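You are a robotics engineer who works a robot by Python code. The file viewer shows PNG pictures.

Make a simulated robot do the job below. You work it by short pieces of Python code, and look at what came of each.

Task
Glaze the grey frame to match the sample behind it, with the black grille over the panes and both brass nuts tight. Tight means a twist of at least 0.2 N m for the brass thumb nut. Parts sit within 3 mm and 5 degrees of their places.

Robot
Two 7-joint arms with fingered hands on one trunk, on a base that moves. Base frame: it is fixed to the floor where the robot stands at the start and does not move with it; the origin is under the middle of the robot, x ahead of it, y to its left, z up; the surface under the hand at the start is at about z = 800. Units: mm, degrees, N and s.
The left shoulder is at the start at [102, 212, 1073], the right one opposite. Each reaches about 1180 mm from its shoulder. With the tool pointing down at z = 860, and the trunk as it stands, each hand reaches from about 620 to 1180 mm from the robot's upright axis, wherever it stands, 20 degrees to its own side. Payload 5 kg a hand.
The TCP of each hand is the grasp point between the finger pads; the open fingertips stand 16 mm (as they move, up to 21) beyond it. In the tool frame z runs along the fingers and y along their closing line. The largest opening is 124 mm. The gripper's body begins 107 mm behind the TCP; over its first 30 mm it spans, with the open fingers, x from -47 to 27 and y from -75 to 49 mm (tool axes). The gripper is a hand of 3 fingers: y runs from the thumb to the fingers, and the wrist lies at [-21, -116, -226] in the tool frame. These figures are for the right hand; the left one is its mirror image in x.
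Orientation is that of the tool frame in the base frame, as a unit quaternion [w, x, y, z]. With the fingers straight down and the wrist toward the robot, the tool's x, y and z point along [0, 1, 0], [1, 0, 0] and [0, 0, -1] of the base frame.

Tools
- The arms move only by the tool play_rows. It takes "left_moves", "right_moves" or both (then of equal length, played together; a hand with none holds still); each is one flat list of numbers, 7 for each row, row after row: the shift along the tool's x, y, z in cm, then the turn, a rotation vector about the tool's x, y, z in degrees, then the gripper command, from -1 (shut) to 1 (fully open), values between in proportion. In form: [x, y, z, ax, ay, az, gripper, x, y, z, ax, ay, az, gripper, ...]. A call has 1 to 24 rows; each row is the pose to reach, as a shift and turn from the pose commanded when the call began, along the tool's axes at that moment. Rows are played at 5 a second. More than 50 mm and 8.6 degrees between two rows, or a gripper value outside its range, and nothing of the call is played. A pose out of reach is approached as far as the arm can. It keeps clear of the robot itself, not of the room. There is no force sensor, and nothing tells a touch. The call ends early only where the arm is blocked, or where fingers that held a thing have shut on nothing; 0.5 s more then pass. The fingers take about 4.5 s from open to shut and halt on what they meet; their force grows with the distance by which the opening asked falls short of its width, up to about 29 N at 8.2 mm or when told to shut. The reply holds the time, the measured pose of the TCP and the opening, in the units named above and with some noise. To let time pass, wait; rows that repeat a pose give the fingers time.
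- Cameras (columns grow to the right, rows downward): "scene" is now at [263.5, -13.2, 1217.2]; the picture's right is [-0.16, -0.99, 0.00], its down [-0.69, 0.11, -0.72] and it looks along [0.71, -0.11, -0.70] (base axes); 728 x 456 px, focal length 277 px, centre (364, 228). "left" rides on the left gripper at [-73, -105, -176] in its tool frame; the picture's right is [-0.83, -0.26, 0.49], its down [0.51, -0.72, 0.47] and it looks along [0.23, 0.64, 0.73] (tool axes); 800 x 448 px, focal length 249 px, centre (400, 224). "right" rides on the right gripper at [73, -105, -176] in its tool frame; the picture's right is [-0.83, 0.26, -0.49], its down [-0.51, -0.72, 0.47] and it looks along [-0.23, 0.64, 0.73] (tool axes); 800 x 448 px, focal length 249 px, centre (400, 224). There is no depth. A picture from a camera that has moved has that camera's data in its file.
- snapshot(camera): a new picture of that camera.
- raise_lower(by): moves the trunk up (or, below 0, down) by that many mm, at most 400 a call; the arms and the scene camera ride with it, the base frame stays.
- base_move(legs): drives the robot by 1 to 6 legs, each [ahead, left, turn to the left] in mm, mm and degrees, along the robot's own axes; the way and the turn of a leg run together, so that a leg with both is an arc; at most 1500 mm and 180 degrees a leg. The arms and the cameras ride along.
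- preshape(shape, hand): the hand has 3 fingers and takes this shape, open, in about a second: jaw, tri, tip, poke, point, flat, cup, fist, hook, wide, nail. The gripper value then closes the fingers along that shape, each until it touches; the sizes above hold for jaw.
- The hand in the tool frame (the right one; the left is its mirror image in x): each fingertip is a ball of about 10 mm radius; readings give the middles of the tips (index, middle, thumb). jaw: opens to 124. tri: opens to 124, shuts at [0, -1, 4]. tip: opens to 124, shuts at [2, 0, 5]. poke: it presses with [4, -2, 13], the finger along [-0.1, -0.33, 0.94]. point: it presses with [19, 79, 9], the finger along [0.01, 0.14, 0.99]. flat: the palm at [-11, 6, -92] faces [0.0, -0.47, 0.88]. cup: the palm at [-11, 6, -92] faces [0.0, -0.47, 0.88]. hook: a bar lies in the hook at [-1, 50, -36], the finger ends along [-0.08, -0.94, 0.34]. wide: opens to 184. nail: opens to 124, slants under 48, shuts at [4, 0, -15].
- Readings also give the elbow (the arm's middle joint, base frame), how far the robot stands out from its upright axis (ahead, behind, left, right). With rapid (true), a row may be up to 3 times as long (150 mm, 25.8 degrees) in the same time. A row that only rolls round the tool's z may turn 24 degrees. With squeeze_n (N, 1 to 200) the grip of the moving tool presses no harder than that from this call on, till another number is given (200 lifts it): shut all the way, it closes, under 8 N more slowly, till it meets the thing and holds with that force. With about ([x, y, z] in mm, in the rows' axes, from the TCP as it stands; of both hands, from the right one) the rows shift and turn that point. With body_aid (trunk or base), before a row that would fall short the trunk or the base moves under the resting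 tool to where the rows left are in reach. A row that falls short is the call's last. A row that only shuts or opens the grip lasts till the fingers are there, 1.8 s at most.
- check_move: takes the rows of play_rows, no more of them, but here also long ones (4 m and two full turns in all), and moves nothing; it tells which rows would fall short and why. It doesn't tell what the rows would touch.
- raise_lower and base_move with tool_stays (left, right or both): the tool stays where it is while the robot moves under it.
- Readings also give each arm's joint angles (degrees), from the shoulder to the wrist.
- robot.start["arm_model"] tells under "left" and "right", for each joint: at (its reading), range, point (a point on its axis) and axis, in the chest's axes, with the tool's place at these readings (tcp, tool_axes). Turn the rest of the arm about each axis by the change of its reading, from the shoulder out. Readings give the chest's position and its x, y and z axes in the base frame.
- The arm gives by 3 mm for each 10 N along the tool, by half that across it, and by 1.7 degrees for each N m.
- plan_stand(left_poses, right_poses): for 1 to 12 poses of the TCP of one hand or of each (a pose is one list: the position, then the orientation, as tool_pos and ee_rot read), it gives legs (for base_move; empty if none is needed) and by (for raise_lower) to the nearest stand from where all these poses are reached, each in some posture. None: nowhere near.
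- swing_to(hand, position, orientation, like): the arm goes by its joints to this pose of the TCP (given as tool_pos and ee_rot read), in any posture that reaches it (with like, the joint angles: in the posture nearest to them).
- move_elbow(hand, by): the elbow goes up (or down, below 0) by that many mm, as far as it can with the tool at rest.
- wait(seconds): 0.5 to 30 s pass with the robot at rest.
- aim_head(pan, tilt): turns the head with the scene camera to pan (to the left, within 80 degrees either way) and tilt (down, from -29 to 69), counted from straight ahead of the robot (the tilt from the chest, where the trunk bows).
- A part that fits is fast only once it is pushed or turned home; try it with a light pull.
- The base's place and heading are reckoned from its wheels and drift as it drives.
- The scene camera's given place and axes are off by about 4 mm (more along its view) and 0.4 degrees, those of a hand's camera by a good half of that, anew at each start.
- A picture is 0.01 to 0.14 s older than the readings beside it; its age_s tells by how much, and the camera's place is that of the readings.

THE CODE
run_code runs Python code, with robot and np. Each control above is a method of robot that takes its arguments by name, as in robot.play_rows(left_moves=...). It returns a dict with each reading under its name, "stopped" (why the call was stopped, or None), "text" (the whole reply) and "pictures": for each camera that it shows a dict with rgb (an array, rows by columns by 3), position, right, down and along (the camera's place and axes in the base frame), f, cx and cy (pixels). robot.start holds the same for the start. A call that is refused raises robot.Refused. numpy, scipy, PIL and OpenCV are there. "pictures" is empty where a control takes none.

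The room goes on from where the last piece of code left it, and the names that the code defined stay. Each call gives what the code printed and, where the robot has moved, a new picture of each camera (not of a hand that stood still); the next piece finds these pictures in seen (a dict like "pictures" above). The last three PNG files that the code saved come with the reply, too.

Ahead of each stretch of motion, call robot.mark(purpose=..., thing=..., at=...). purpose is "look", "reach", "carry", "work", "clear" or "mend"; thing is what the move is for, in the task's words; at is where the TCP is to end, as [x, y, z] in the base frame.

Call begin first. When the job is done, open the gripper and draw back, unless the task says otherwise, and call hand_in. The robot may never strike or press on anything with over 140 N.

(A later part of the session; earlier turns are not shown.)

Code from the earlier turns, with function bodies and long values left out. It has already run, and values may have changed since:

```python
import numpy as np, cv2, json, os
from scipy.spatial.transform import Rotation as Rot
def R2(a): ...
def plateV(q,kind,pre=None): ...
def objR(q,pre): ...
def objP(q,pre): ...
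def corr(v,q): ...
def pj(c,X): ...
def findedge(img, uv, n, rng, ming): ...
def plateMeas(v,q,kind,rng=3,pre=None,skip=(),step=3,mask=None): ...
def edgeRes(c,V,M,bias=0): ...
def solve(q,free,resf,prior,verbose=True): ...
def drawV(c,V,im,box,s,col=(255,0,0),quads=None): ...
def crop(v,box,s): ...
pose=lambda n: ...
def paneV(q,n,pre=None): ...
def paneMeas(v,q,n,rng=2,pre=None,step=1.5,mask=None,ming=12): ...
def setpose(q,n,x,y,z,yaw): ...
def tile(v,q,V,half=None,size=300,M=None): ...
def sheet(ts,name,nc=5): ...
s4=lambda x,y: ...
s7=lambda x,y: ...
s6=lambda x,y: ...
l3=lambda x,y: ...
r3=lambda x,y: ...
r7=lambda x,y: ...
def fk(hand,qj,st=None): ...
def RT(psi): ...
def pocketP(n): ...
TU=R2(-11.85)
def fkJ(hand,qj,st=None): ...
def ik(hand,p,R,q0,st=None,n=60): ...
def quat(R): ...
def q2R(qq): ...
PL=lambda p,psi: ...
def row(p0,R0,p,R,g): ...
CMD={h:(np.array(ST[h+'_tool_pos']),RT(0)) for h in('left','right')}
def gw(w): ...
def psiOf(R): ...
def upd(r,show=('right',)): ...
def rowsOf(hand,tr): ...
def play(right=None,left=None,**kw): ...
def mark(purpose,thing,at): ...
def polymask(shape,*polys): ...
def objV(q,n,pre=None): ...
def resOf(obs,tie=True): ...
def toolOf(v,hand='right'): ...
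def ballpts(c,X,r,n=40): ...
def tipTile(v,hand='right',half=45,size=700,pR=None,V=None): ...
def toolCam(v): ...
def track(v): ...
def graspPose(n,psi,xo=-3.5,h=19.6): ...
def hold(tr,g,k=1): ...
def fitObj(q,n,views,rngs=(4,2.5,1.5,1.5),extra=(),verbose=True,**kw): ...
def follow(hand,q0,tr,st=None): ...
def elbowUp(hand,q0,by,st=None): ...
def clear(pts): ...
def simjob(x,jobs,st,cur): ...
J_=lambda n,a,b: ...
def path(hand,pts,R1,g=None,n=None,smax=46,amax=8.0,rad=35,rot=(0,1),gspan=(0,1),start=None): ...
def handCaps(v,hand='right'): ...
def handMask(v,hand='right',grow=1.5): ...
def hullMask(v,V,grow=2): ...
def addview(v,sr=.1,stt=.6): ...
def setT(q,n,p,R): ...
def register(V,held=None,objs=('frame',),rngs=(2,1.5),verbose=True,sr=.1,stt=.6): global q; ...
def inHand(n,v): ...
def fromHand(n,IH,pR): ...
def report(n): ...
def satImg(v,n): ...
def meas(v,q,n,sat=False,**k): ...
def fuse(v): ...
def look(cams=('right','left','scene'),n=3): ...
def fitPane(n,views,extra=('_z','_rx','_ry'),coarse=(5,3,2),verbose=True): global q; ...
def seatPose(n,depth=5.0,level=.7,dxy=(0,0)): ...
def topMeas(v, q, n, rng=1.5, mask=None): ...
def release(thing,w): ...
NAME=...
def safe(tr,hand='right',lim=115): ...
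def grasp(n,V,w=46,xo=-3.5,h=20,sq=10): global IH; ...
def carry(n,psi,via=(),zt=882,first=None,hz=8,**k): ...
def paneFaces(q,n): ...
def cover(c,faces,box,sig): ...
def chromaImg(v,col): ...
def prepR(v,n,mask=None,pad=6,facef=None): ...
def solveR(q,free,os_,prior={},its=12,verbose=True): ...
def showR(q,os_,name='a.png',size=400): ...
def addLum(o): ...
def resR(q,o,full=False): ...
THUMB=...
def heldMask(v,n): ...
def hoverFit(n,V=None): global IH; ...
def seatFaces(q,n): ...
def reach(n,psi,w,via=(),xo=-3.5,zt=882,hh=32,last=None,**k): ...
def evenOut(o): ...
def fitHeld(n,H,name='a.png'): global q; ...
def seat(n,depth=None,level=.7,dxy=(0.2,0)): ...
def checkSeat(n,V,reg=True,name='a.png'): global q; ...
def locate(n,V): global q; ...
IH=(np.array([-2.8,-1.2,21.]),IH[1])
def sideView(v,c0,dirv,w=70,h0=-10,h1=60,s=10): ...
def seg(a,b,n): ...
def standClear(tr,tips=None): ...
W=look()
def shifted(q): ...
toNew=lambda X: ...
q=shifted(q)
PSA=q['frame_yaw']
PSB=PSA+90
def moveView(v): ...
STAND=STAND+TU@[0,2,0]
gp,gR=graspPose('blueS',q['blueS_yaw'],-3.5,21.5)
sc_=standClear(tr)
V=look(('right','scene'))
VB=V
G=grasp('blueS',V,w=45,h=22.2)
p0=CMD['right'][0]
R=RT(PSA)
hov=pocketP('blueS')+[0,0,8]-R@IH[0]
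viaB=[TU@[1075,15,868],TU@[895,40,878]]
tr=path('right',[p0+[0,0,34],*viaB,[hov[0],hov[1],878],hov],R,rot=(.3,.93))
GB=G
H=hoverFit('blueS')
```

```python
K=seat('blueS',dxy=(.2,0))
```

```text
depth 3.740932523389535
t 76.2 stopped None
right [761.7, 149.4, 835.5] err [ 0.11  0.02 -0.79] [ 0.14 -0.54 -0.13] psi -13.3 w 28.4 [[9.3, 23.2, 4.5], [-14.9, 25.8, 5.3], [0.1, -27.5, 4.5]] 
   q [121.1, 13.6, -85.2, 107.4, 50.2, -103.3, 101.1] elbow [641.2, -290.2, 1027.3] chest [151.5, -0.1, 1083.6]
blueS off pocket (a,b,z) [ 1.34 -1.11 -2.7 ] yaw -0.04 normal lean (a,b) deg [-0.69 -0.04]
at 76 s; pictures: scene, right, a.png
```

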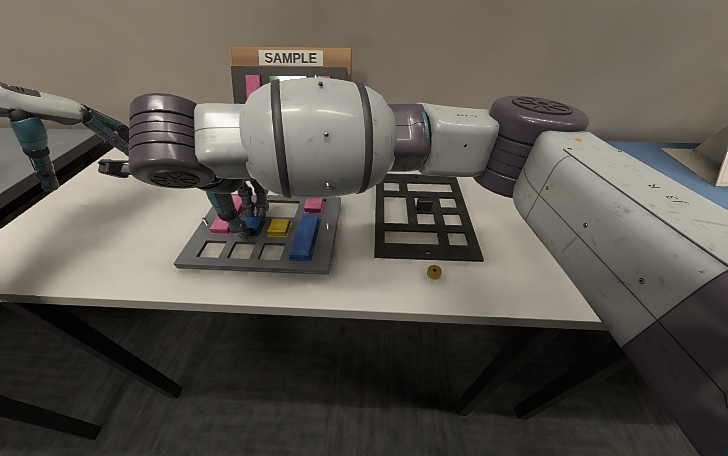

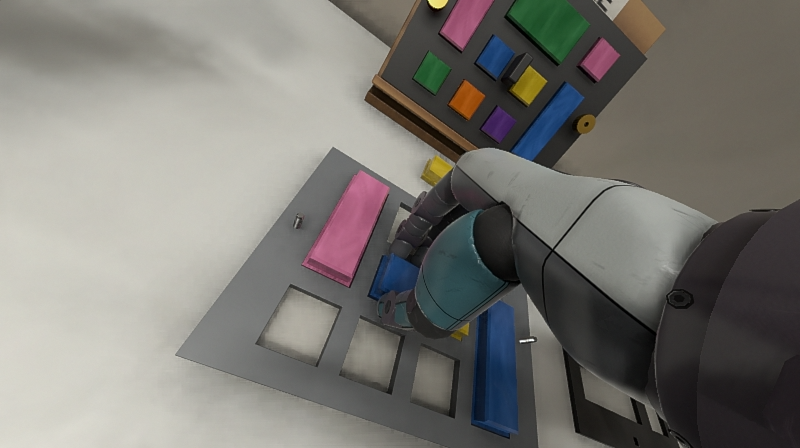

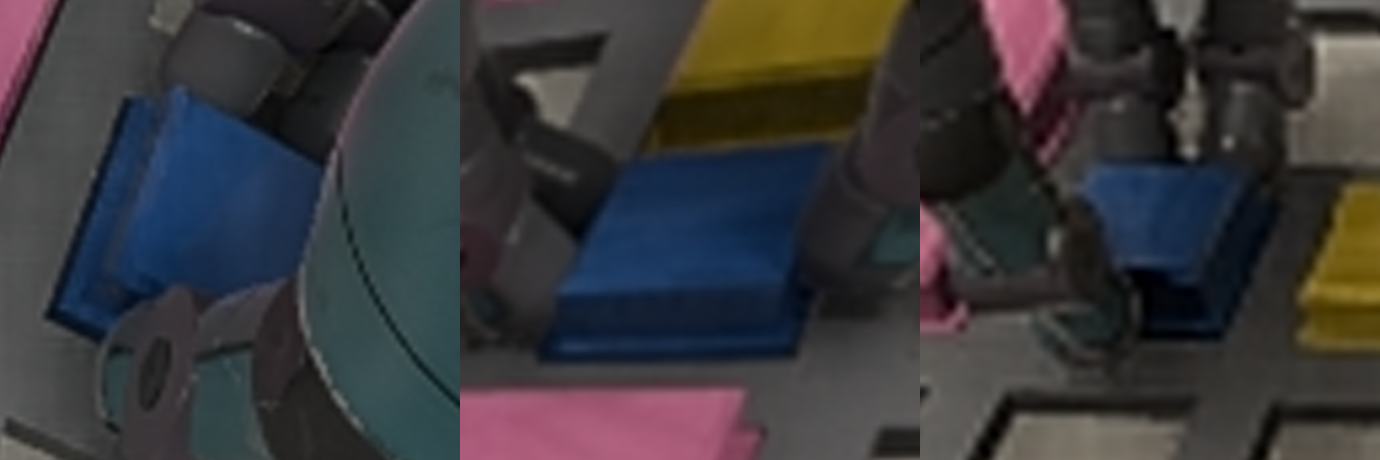

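```python
r=release(NAME['blueS'],41)
K=look(); d,_=checkSeat('blueS',K)
_safe=safe
def safe(tr,hand='right',lim=115,sl=20):
    if hand=='right':
        s=standClear(tr).min(); print('stand clearance',s); assert s>sl
    return _safe(tr,hand,lim)
def seatPose(n,depth=5.0,level=.7,dxy=(0,0)):
    dy=(q[n+'_yaw']-q['frame_yaw']+45)%90-45
    nz=objR(q,n)[:,2]; dR=R2(-dy)@Rot.from_rotvec(np.cross(nz,[0,0,1])*level).as_matrix()
    tgt=pocketP(n)+objR(q,'frame')@[dxy[0],dxy[1],-depth]
    p,R=CMD['right']; p=p+.5*(track(H['right'])[0]-[0,.3,-.3]); return tgt+dR@(p-objP(q,n)),dR@R
for n in ('purpleS','greenS'):
    old=objP(q,n); q=solveR(q,[n+'_x',n+'_y',n+'_yaw'],[addLum(prepR(v,n,handMask(v),4)) for v in (W['right'],VB['right'],GB['right'])]); print(objP(q,n)-old)
```

```text
t 77.7 stopped None
right [761.5, 149.5, 835.3] err [-0.09  0.12 -0.99] [ 0.21 -0.63 -0.04] psi -13.2 w 43.4 [[9.9, 33.3, 5.0], [-15.3, 31.2, 4.2], [0.0, -30.6, 4.4]] 
   q [121.1, 13.6, -85.2, 107.5, 50.1, -103.3, 101.1] elbow [641.2, -290.2, 1027.3] chest [151.5, -0.2, 1083.6]
blueS off pocket (a,b,z) [ 0.13  0.48 -6.09] yaw 1.09 normal lean (a,b) deg [-0.9  -0.49]
purpleS_x=1015.79±0.02, purpleS_y=-155.99±0.02, purpleS_yaw=-13.90±0.06 rms 0.54
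[-0.59  0.06  0.  ]
greenS_x=1020.16±0.03, greenS_y=-243.28±0.03, greenS_yaw=-25.61±0.07 rms 0.43
[-0.51 -0.6   0.  ]
at 78 s; pictures: scene, right, a.png
```

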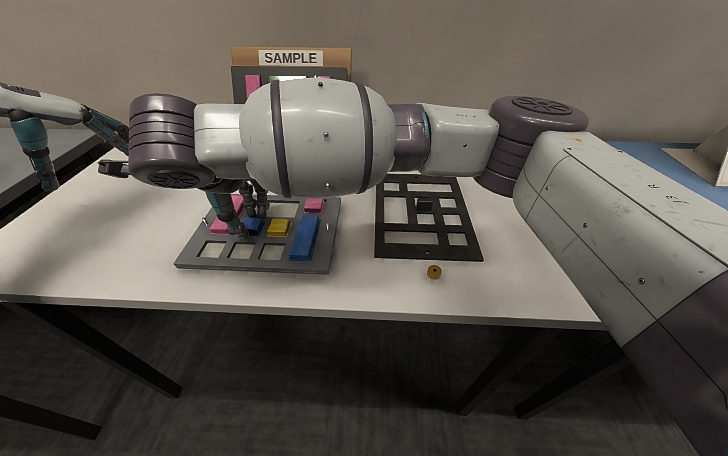

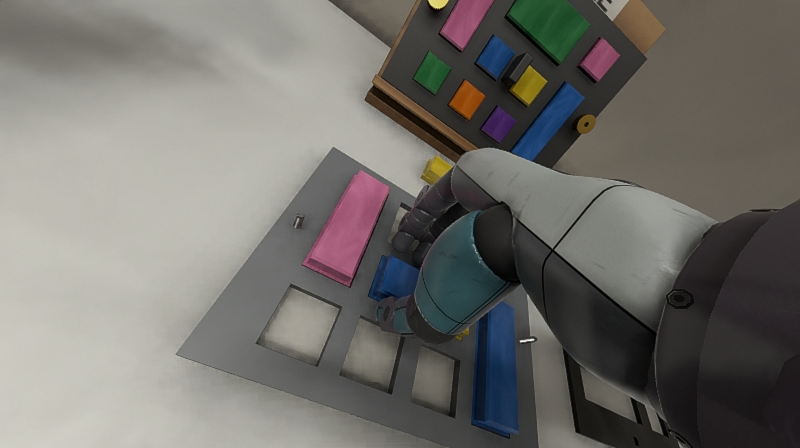

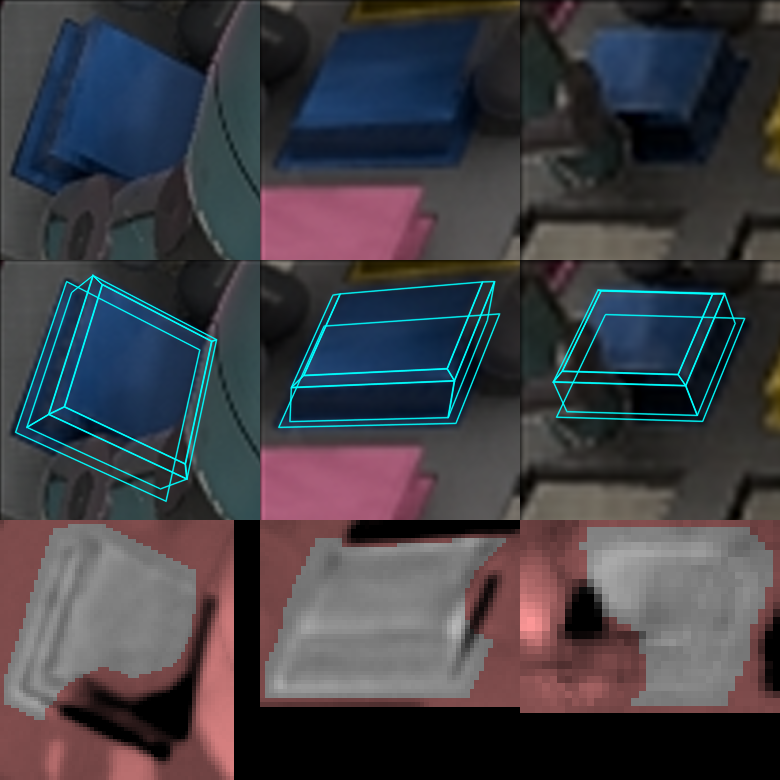

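```python
V=reach('greenL',q['greenL_yaw'],66,xo=-1,zt=876,hh=30)
if V['right']['moved']<2.5: G=grasp('greenL',V,w=60,xo=-1,h=22)
```

```text
stand clearance 44.0
rows 19 elbow clearance 229 ik err 0.0 [119.  51. -75.  68.  85. -60.  -5.]
t 82.0 stopped None
right [1029.6, -407.1, 851.3] err [ 1.62  0.6  -1.15] [ 0.03 -0.16 -0.4 ] psi 20.2 w 64.4 [[8.4, 41.9, 4.6], [-16.5, 42.1, 5.2], [-0.9, -42.8, 3.9]] 
   q [120.7, 51.0, -78.7, 68.5, 86.4, -57.6, -3.9] elbow [494.4, -557.3, 1045.0] chest [151.4, -0.2, 1084.2]
(array([ 1.29,  0.75, -1.29]), array([ 0.08, -0.15, -0.37]))
greenL_x=1027.77±0.05, greenL_y=-409.14±0.04, greenL_yaw=20.65±0.07 rms 0.30
moved [ 0.09 -0.26  0.  ]
t 83.3 stopped None
right [1029.2, -406.5, 824.2] err [ 1.95  2.04 -0.04] [-0.04 -0.25  0.03] psi 20.7 w 59.2 [[7.7, 38.2, 5.3], [-16.6, 40.1, 5.2], [-0.1, -40.7, 3.7]] 
   q [119.2, 51.1, -79.8, 68.4, 86.8, -55.0, -4.8] elbow [492.9, -563.7, 1038.4] chest [151.4, -0.2, 1084.4]
t 84.7 stopped None
right [1029.0, -406.9, 823.8] err [ 1.75  1.64 -0.44] [-0.04 -0.25  0.03] psi 20.7 w 44.7 [[8.8, 29.7, 5.5], [-15.7, 31.3, 5.4], [0.1, -35.2, 3.5]] 
   q [119.2, 51.2, -79.8, 68.4, 86.8, -55.0, -4.8] elbow [492.9, -563.7, 1038.4] chest [151.4, -0.2, 1084.4]
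in hand [-1.47 -2.   22.86]
at 85 s; pictures: scene, right, b.png, a.png
```

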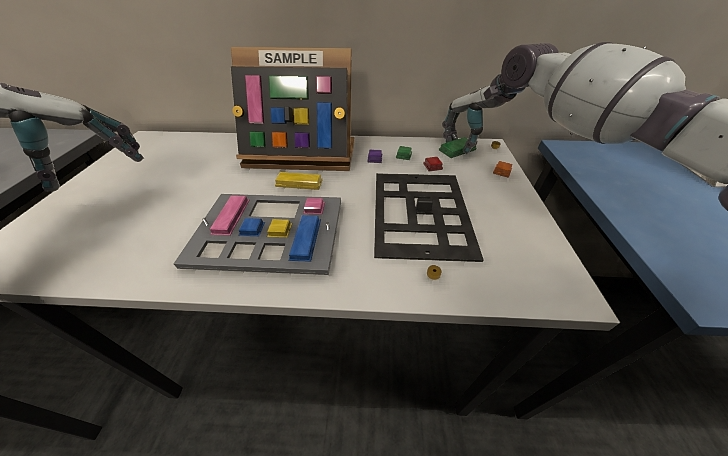

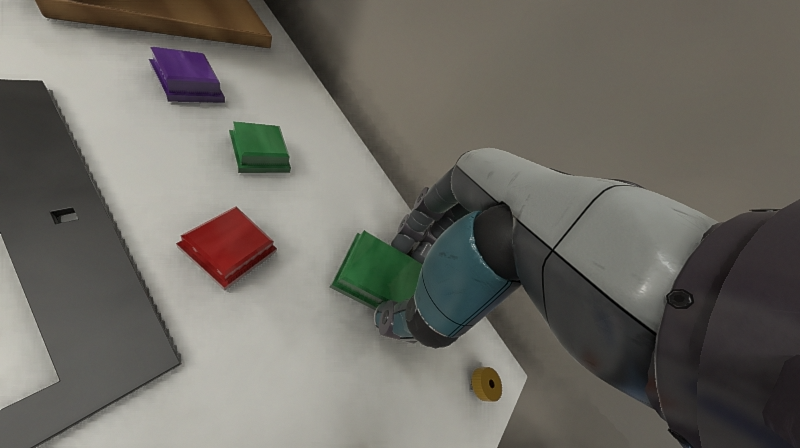

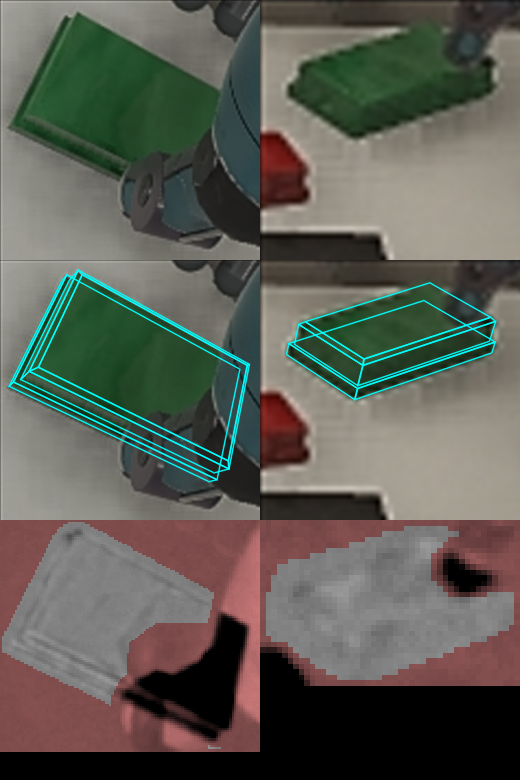

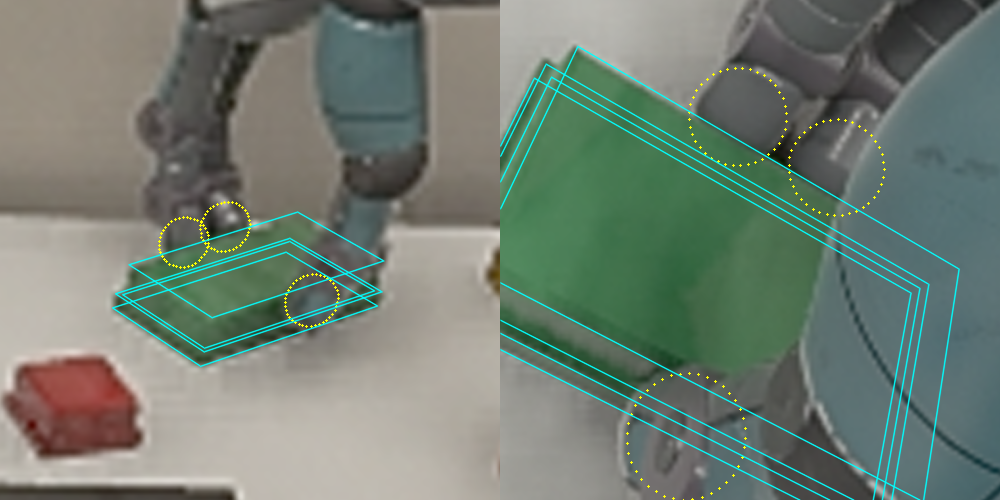

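```python
GG=G; VG=V
H=carry('greenL',PSA,via=[TU@[880,40,880]],zt=880)
```

```text
stand clearance 69.0
rows 18 elbow clearance 237 ik err 0.0 [125.  18. -88. 104.  52. -96.  95.]
t 88.7 stopped None
right [821.0, 107.5, 846.2] err [ 1.08  0.08 -2.06] [-0.02 -0.16 -0.15] psi -11.9 w 44.1 [[8.8, 29.7, 5.5], [-16.6, 30.4, 5.4], [0.1, -35.2, 3.5]] 
   q [124.9, 18.3, -87.8, 104.0, 51.5, -95.9, 94.9] elbow [633.4, -326.4, 1057.8] chest [151.6, -0.0, 1084.0]
reg V33right [295] [ 0.08  0.01 -0.06 -0.18  0.43 -0.42] mad 0.10
reg V33left [369] [ 0.01  0.03 -0.03 -0.08  0.58 -0.55] mad 0.10
reg V33scene [200] [-0.   -0.   -0.02  0.09 -0.05 -0.01] mad 0.12
greenL_x=819.33±0.10, greenL_y=107.31±0.11, greenL_z=824.06±0.11, greenL_yaw=-11.58±0.08, greenL_rx=0.39±0.10, greenL_ry=-0.12±0.19 rms 0.38
greenL_x=819.12±0.09, greenL_y=107.77±0.08, greenL_z=824.29±0.09, greenL_yaw=-11.53±0.07, greenL_rx=0.37±0.08, greenL_ry=0.13±0.16 rms 0.38
greenL off pocket (a,b,z) [1.14 1.64 6.9 ] yaw 0.25 normal lean (a,b) deg [ 0.14 -0.37]
in hand [-0.49 -2.21 22.03] track (array([ 1.37,  0.34, -1.93]), array([ 0.07, -0.23, -0.09]))
at 89 s; pictures: scene, right, a.png
```

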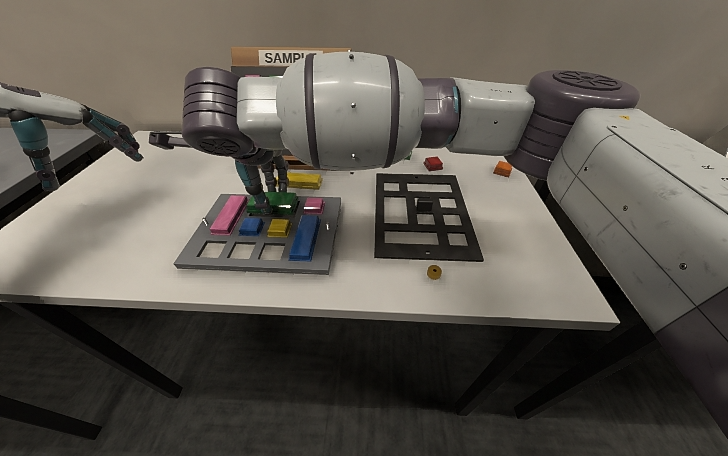

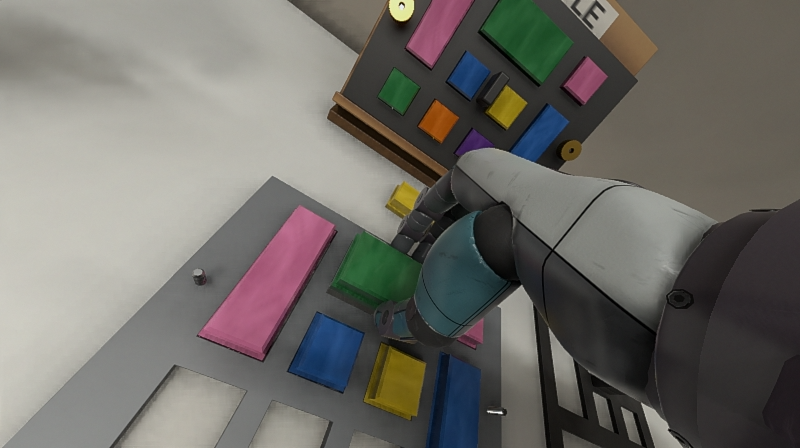

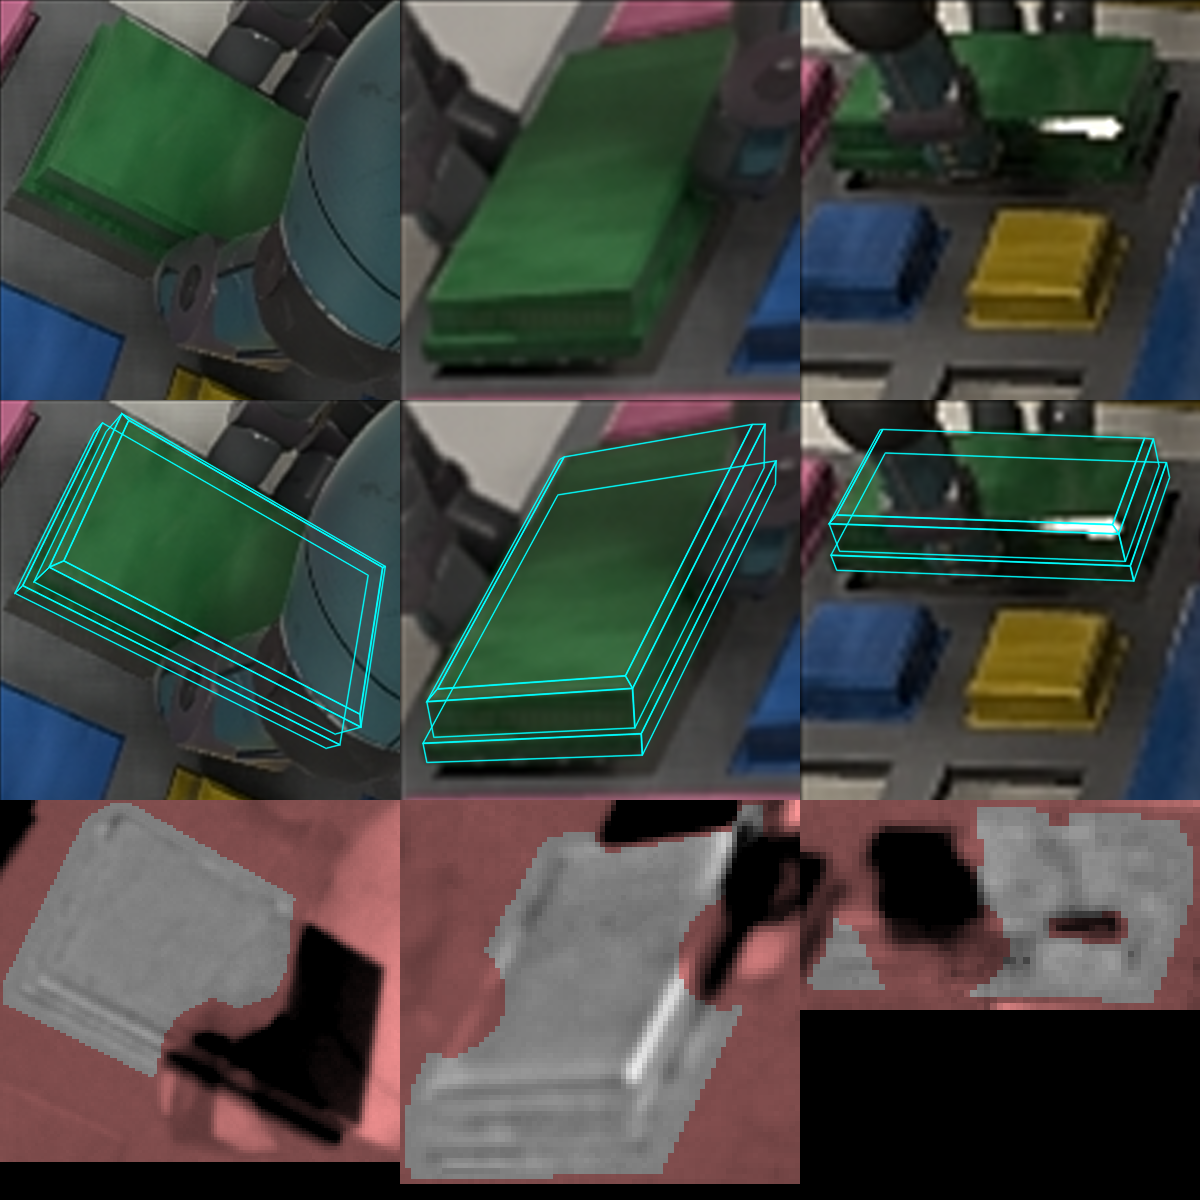

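```python
K=seat('greenL',dxy=(.1,0.1))
```

```text
depth 5.02897158132064
t 89.8 stopped None
right [821.1, 106.5, 835.1] err [ 1.85  0.25 -0.42] [-0.14 -0.   -0.32] psi -12.3 w 44.0 [[8.8, 29.7, 5.5], [-16.6, 30.4, 5.4], [0.1, -35.2, 3.5]] 
   q [124.1, 18.1, -88.4, 103.8, 50.6, -96.1, 95.3] elbow [635.7, -325.6, 1049.9] chest [151.6, -0.3, 1084.0]
greenL off pocket (a,b,z) [ 1.31  0.39 -4.33] yaw -0.18 normal lean (a,b) deg [0.12 0.05]
at 90 s; pictures: scene, right, a.png
```

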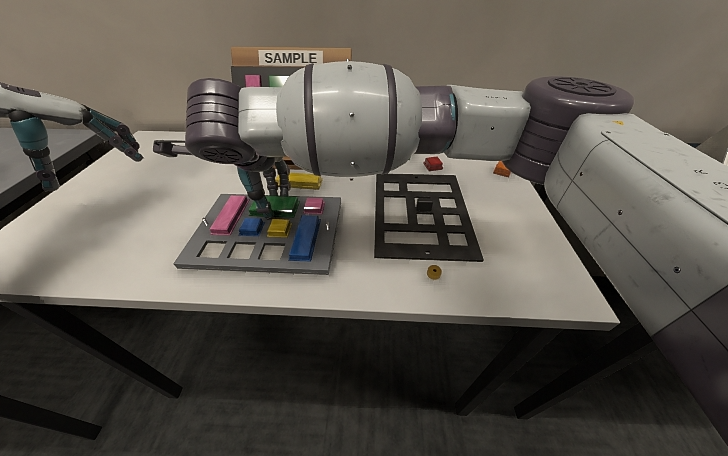

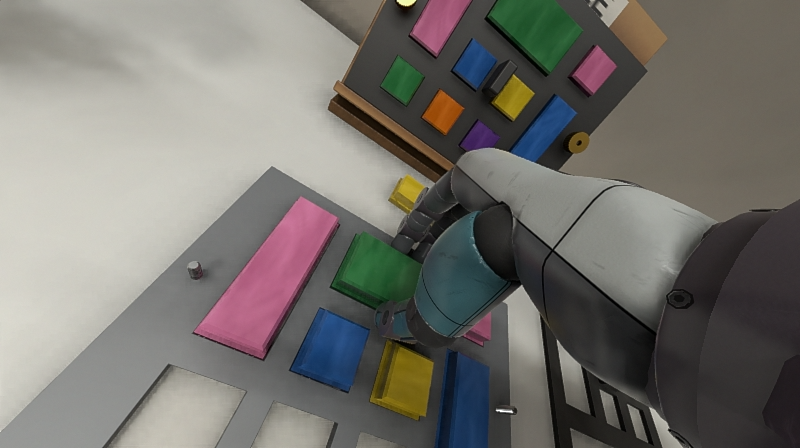

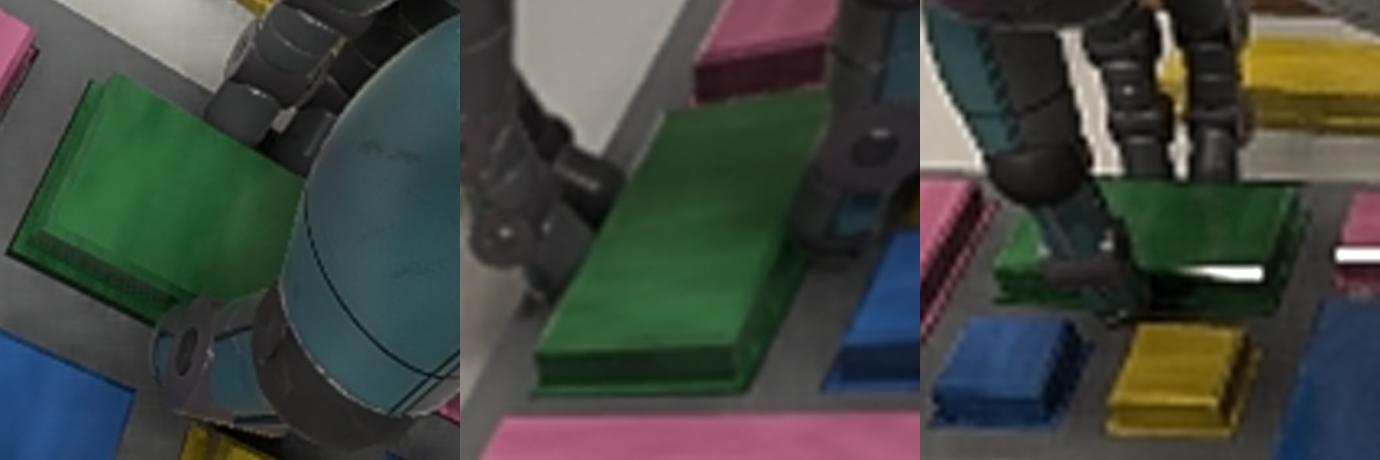

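```python
r=release(NAME['greenL'],54)
K=look(); d,dy=checkSeat('greenL',K,name='c.png')
assert d[2]<-5 and abs(d[:2]).max()<2
V=reach('greenS',q['greenS_yaw']+90,51,via=[TU@[880,60,876]],zt=876,hh=30)
if V['right']['moved']<2.5: G=grasp('greenS',V,h=21.6)
```

```text
t 91.3 stopped None
right [821.1, 106.5, 835.2] err [ 1.85  0.25 -0.32] [-0.14 -0.   -0.32] psi -12.3 w 54.2 [[7.8, 36.3, 5.4], [-16.1, 37.6, 5.1], [-0.3, -38.0, 4.2]] 
   q [124.1, 18.1, -88.4, 103.8, 50.6, -96.2, 95.3] elbow [635.7, -325.6, 1049.9] chest [151.5, -0.1, 1084.0]
greenL off pocket (a,b,z) [ 0.19  0.8  -5.93] yaw 0.44 normal lean (a,b) deg [-0.06 -0.31]
stand clearance 49.0
rows 14 elbow clearance 231 ik err 0.0 [120.  38. -75.  60. 106. -70. -46.]
t 94.6 stopped None
right [1018.6, -241.6, 852.2] err [ 1.29 -0.47 -0.25] [ 0.12 -0.5  -0.15] psi 64.2 w 51.4 [[7.4, 35.3, 5.0], [-16.2, 35.8, 5.0], [0.0, -36.6, 3.9]] 
   q [119.9, 38.4, -75.3, 60.9, 106.2, -69.1, -46.7] elbow [564.4, -483.4, 1032.4] chest [151.3, -0.2, 1084.4]
(array([ 1.12, -0.32, -0.38]), array([ 0.16, -0.49, -0.09]))
greenS_x=1021.62±0.07, greenS_y=-242.97±0.08, greenS_yaw=-25.30±0.18 rms 0.38
moved [1.46 0.31 0.  ]
t 95.7 stopped None
right [1017.8, -239.8, 822.9] err [-0.05  0.27 -0.04] [ 0.12 -0.5  -0.47] psi 64.2 w 46.0 [[8.3, 32.3, 5.1], [-16.4, 33.3, 5.0], [0.1, -33.9, 3.8]] 
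   q [117.7, 38.2, -74.9, 60.7, 105.5, -67.6, -47.5] elbow [559.6, -479.4, 1019.0] chest [151.4, -0.2, 1084.4]
t 97.1 stopped None
right [1017.7, -239.9, 822.8] err [-0.15  0.17 -0.14] [ 0.12 -0.5  -0.47] psi 64.2 w 29.2 [[9.5, 23.1, 4.6], [-16.2, 23.8, 5.2], [0.2, -27.6, 4.3]] 
   q [117.7, 38.2, -74.9, 60.7, 105.5, -67.6, -47.5] elbow [559.6, -479.4, 1019.0] chest [151.4, -0.2, 1084.4]
in hand [-4.59 -1.07 21.91]
at 97 s; pictures: scene, right, c.png, b.png, a.png
```

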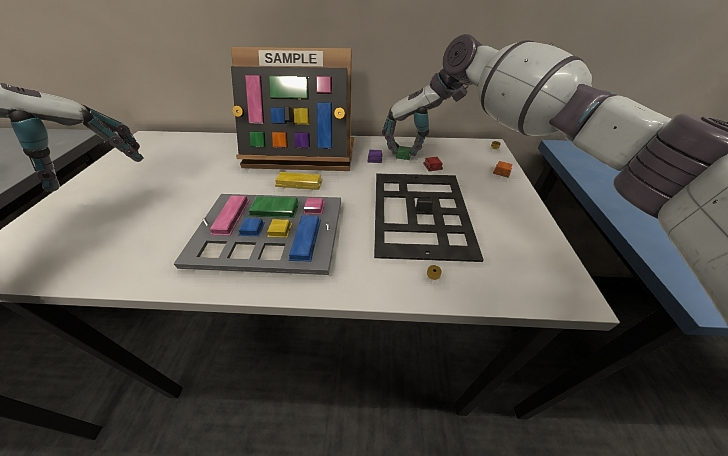

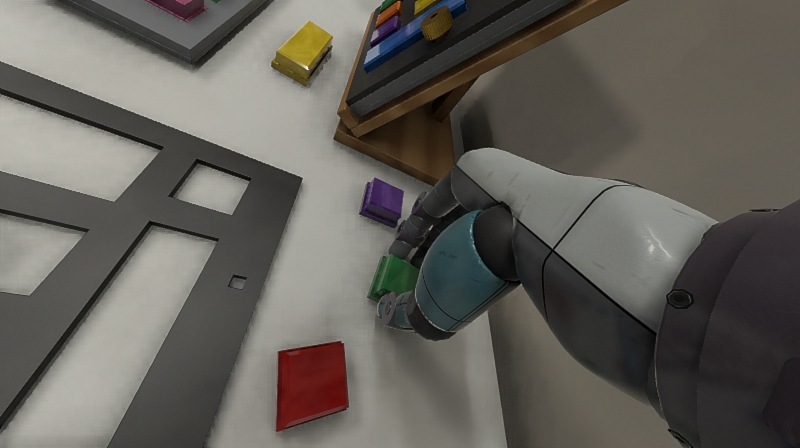

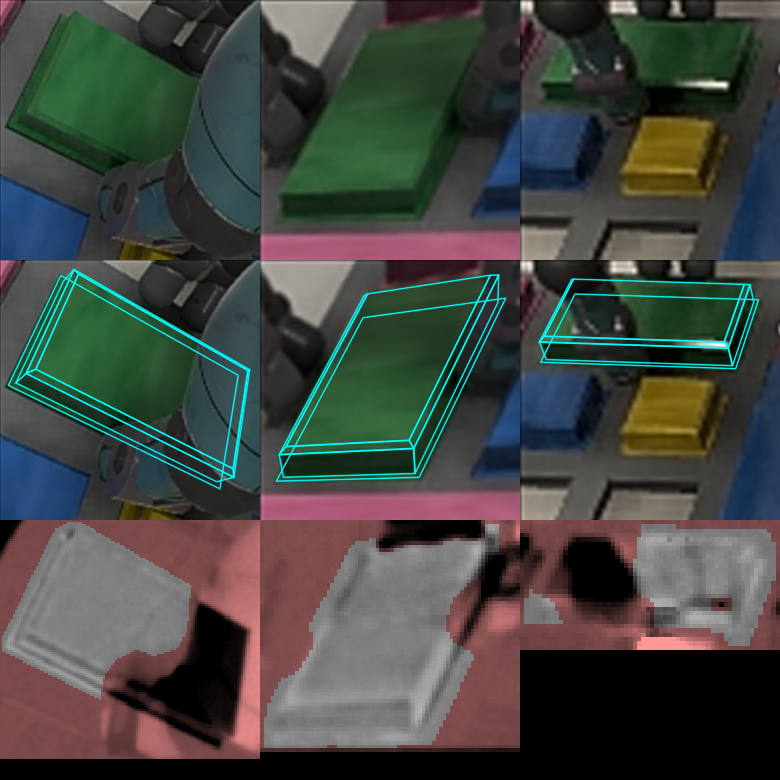

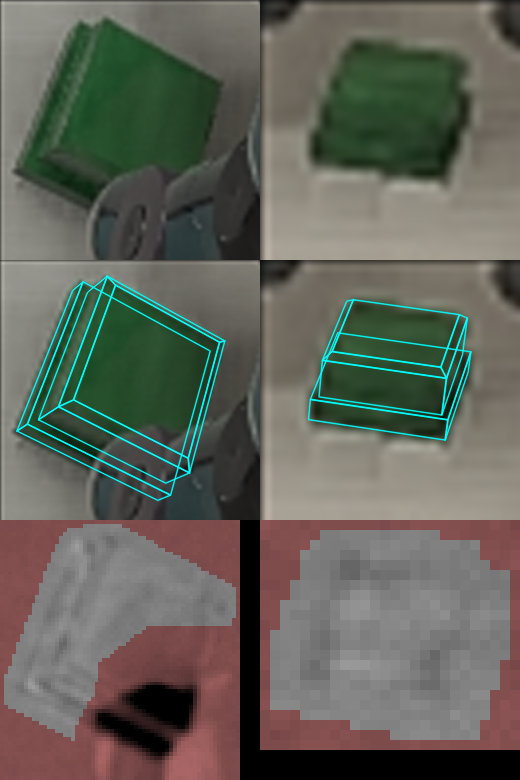

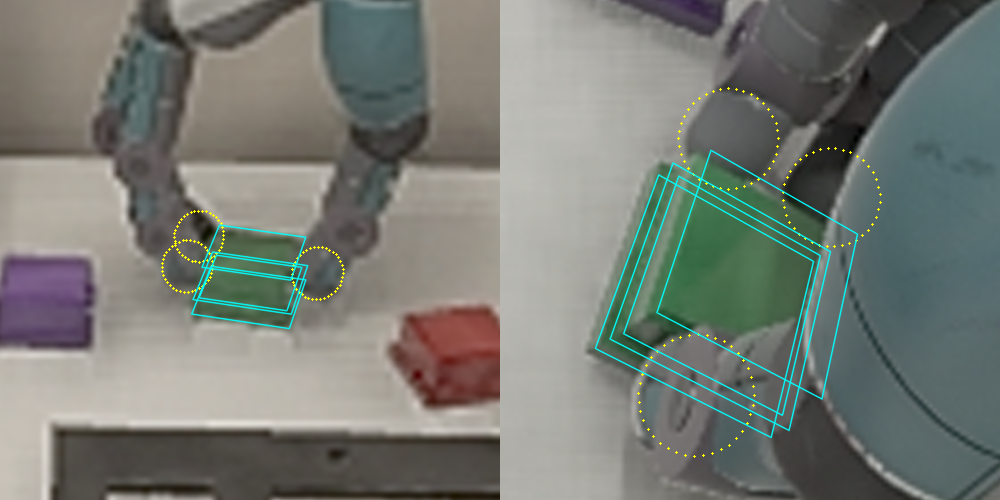

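```python
def refitGrip(n,G):
    global q,IH
    for it in range(2): q=solveR(q,[n+'_x',n+'_y',n+'_yaw'],[evenOut(addLum(prepR(G['right'],n,THUMB,5-it)))],verbose=False)
    IH=inHand(n,G['right']); print('in hand',IH[0])
GS=G
refitGrip('greenS',G)
H=carry('greenS',PSB,zt=880)
```

```text
in hand [-3.51 -1.61 21.9 ]
stand clearance 17.0
Traceback (most recent call last):
  File "code60", line 8, in <module>
    H=carry('greenS',PSB,zt=880)
  File "code33", line 18, in carry
    play(safe(tr)); return hoverFit(n)
         ~~~~^^^^
  File "code55", line 7, in safe
    s=standClear(tr).min(); print('stand clearance',s); assert s>sl
                                                               ^^^^
AssertionError
at 97 s; pictures: none, as the robot has not moved
```

```python
H=carry('greenS',PSB,via=[TU@[900,50,880]],zt=880)
```

```text
stand clearance 54.0
rows 18 elbow clearance 221 ik err 0.0 [122.  19. -85. 104.  82. -58.   7.]
t 101.1 stopped None
right [713.6, 220.7, 846.4] err [ 1.7   1.74 -0.89] [ 0.09 -0.24 -0.28] psi 77.9 w 28.9 [[9.5, 23.1, 4.6], [-16.2, 23.8, 5.2], [0.2, -27.6, 4.3]] 
   q [123.0, 18.9, -85.5, 103.6, 82.2, -57.2, 7.8] elbow [632.7, -331.2, 1041.7] chest [151.2, -0.1, 1083.4]
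reg V38right [271] [-0.06 -0.04  0.04  0.03  0.54  0.38] mad 0.12
reg V38left [238] [-0.02  0.04 -0.03 -0.13  0.39 -0.82] mad 0.12
reg V38scene [155] [ 0.01  0.01 -0.01  0.02  0.03 -0.06] mad 0.15
greenS_x=716.91±0.17, greenS_y=218.57±0.18, greenS_z=822.73±0.25, greenS_yaw=-10.24±0.19, greenS_rx=-0.31±0.39, greenS_ry=0.80±0.35 rms 0.36
greenS_x=716.69±0.12, greenS_y=218.17±0.11, greenS_z=823.22±0.09, greenS_yaw=-10.57±0.14, greenS_rx=-0.56±0.30, greenS_ry=0.07±0.32 rms 0.43
greenS off pocket (a,b,z) [1.34 1.82 5.83] yaw 1.21 normal lean (a,b) deg [0.05 0.56]
in hand [-3.41 -1.9  22.95] track (array([ 1.78,  1.74, -1.12]), array([ 0.11, -0.17, -0.31]))
at 101 s; pictures: scene, right, a.png
```

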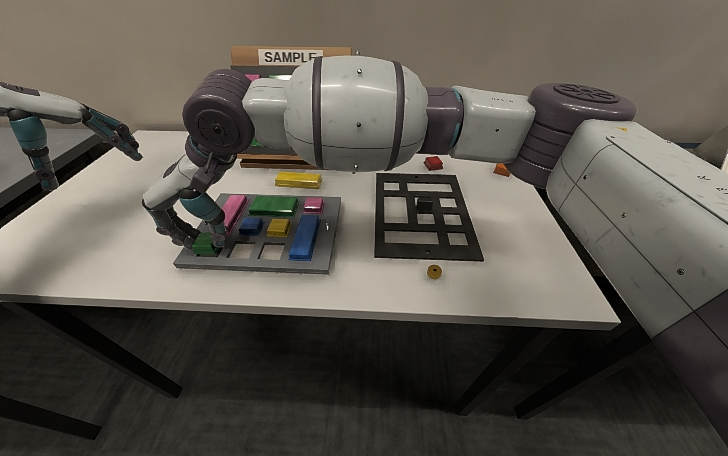

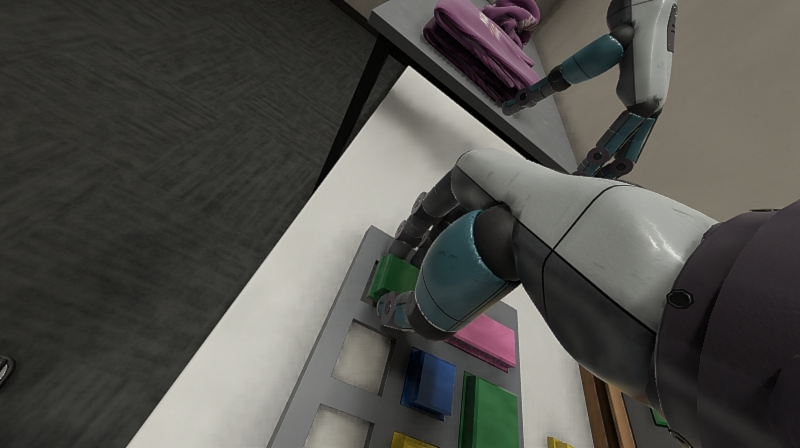

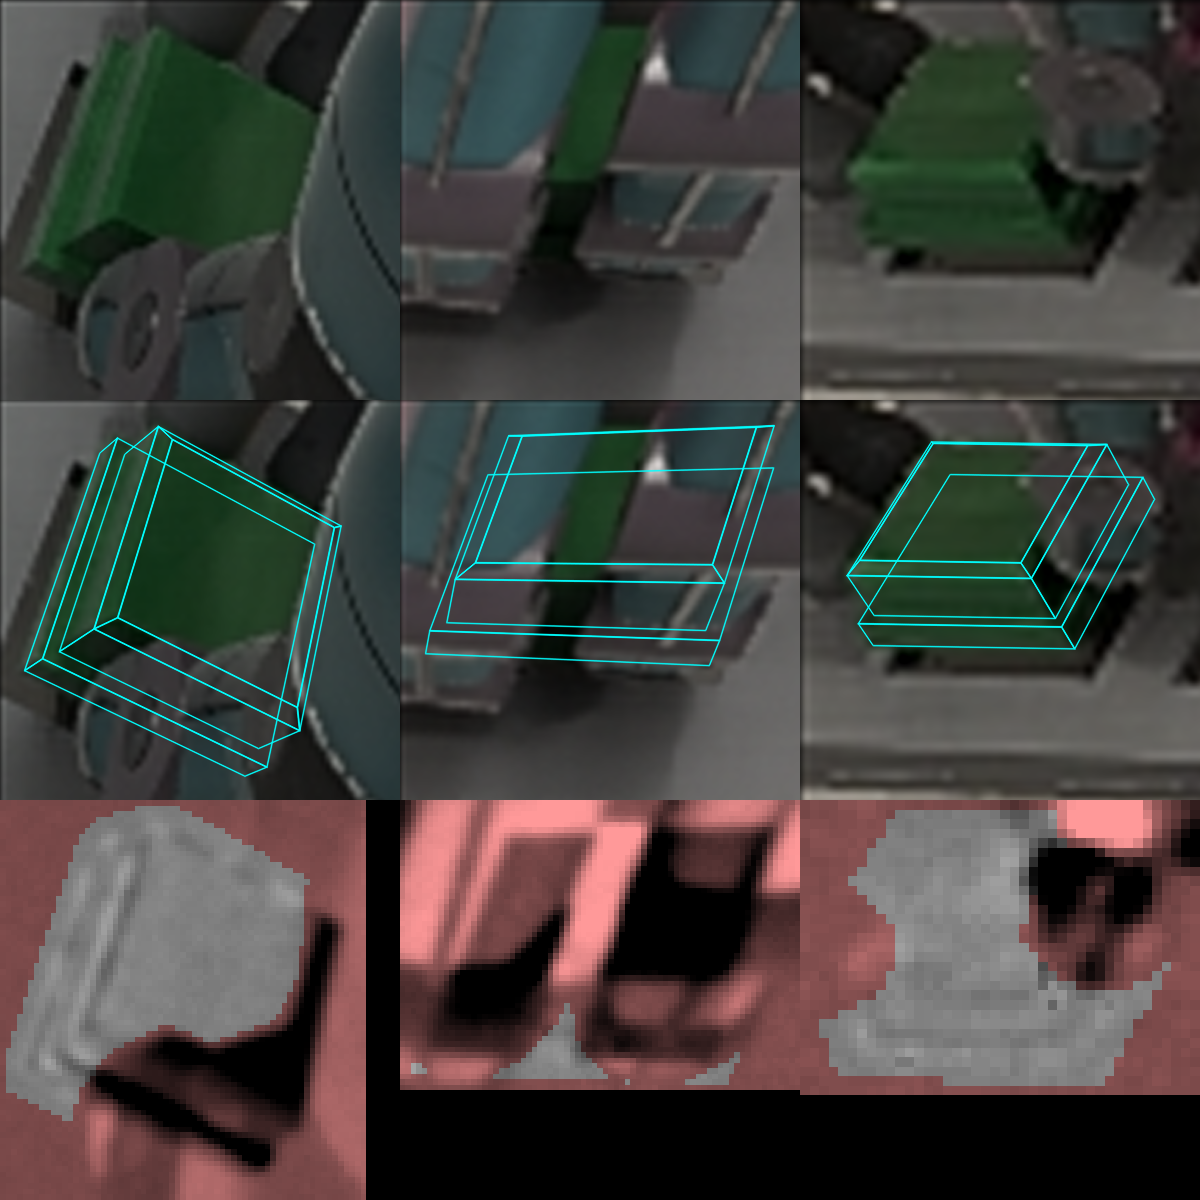

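```python
K=seat('greenS',depth=5,dxy=(-.25,-.25))
```

```text
depth 5
t 102.3 stopped None
right [711.3, 219.5, 835.7] err [ 0.51  1.59 -0.35] [ 0.19 -0.05  0.01] psi 77.0 w 29.1 [[9.5, 23.1, 4.6], [-16.2, 23.8, 5.2], [1.0, -27.9, 4.2]] 
   q [122.1, 19.4, -85.9, 104.4, 80.3, -56.4, 9.4] elbow [630.3, -334.9, 1036.1] chest [151.2, -0.1, 1083.4]
greenS off pocket (a,b,z) [-0.58  0.45 -4.94] yaw 0.27 normal lean (a,b) deg [0.14 0.09]
at 102 s; pictures: scene, right, a.png
```

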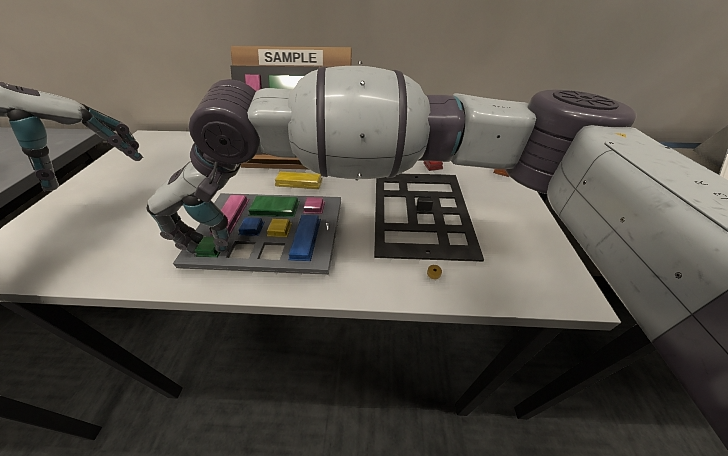

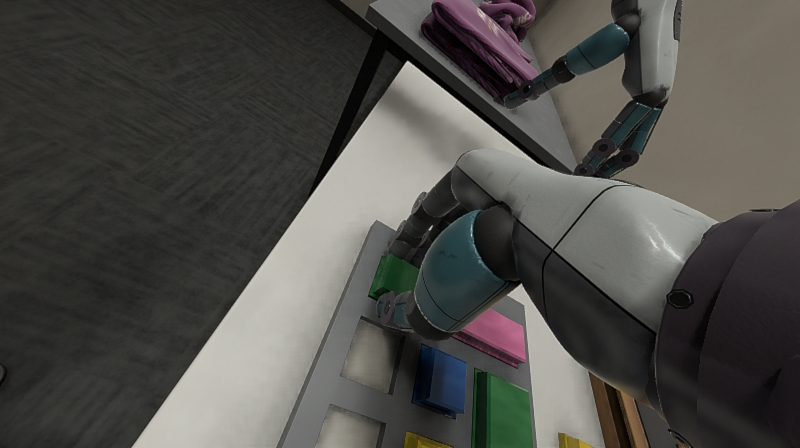

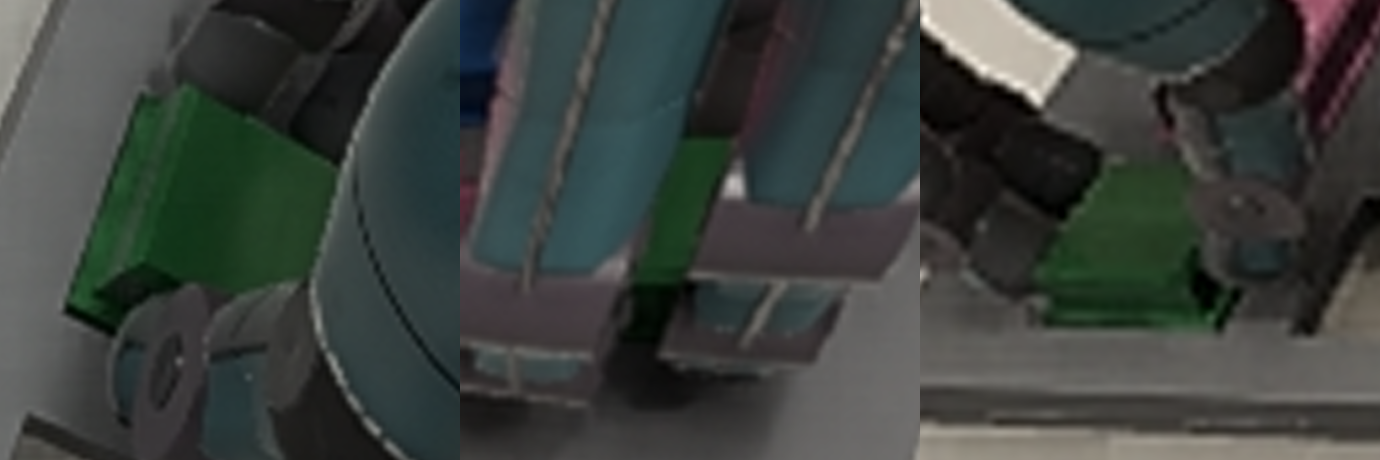

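```python
r=release(NAME['greenS'],42)
K=look(); d,dy=checkSeat('greenS',{c:K[c] for c in('right','scene')},name='c.png')
assert d[2]<-4.8 and abs(d[:2]).max()<2
V=reach('orangeS',q['orangeS_yaw']+90,51,zt=876,hh=30)
if V['right']['moved']<2.5: G=grasp('orangeS',V,h=21.6); refitGrip('orangeS',G)
```

```text
t 103.9 stopped None
right [711.1, 219.5, 836.1] err [0.31 1.59 0.05] [ 0.19 -0.05  0.01] psi 77.0 w 42.1 [[8.8, 31.4, 5.1], [-16.7, 30.1, 4.8], [-0.1, -33.1, 4.1]] 
   q [122.1, 19.4, -85.9, 104.4, 80.3, -56.4, 9.5] elbow [628.8, -338.4, 1033.5] chest [151.0, -0.1, 1083.4]
greenS off pocket (a,b,z) [-1.21 -0.13 -5.45] yaw -0.11 normal lean (a,b) deg [ 1.05 -0.98]
stand clearance 126.0
rows 21 elbow clearance 237 ik err 0.0 [118.  65. -76.  76. 110. -67. -45.]
t 108.5 stopped None
right [894.3, -479.8, 851.3] err [-1.26 -0.35 -1.15] [ 0.03 -0.25 -0.1 ] psi 51.2 w 48.9 [[8.9, 33.7, 5.3], [-16.0, 35.8, 5.1], [0.4, -35.4, 3.9]] 
   q [117.1, 65.1, -75.1, 76.6, 109.8, -66.8, -44.7] elbow [397.3, -633.5, 1040.0] chest [150.8, 1.4, 1084.9]
(array([-1.1 ,  0.1 , -1.51]), array([ 0.14, -0.2 , -0.06]))
orangeS_x=896.42±0.10, orangeS_y=-482.59±0.09, orangeS_yaw=-38.47±0.19 rms 0.32
moved [-1.43 -0.4   0.  ]
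t 109.7 stopped None
right [895.0, -479.5, 822.5] err [-0.53  0.07 -1.56] [ 0.03 -0.25 -0.32] psi 51.2 w 46.6 [[9.1, 32.6, 5.5], [-15.9, 32.9, 4.3], [0.0, -34.4, 3.8]] 
   q [114.5, 65.0, -74.9, 76.6, 109.7, -64.7, -45.8] elbow [396.7, -629.7, 1030.1] chest [150.9, 1.5, 1084.8]
t 111.3 stopped None
right [895.0, -479.6, 822.8] err [-0.53 -0.03 -1.26] [ 0.03 -0.25 -0.32] psi 51.2 w 29.9 [[7.6, 25.2, 4.5], [-15.3, 24.9, 5.4], [0.2, -27.2, 3.2]] 
   q [114.5, 65.1, -74.8, 76.6, 109.7, -64.7, -45.8] elbow [396.7, -629.7, 1030.1] chest [150.9, 1.5, 1084.9]
in hand [-3.02 -1.85 22.08]
in hand [-3.87 -0.02 22.09]
at 111 s; pictures: scene, right, c.png, b.png, a.png
```

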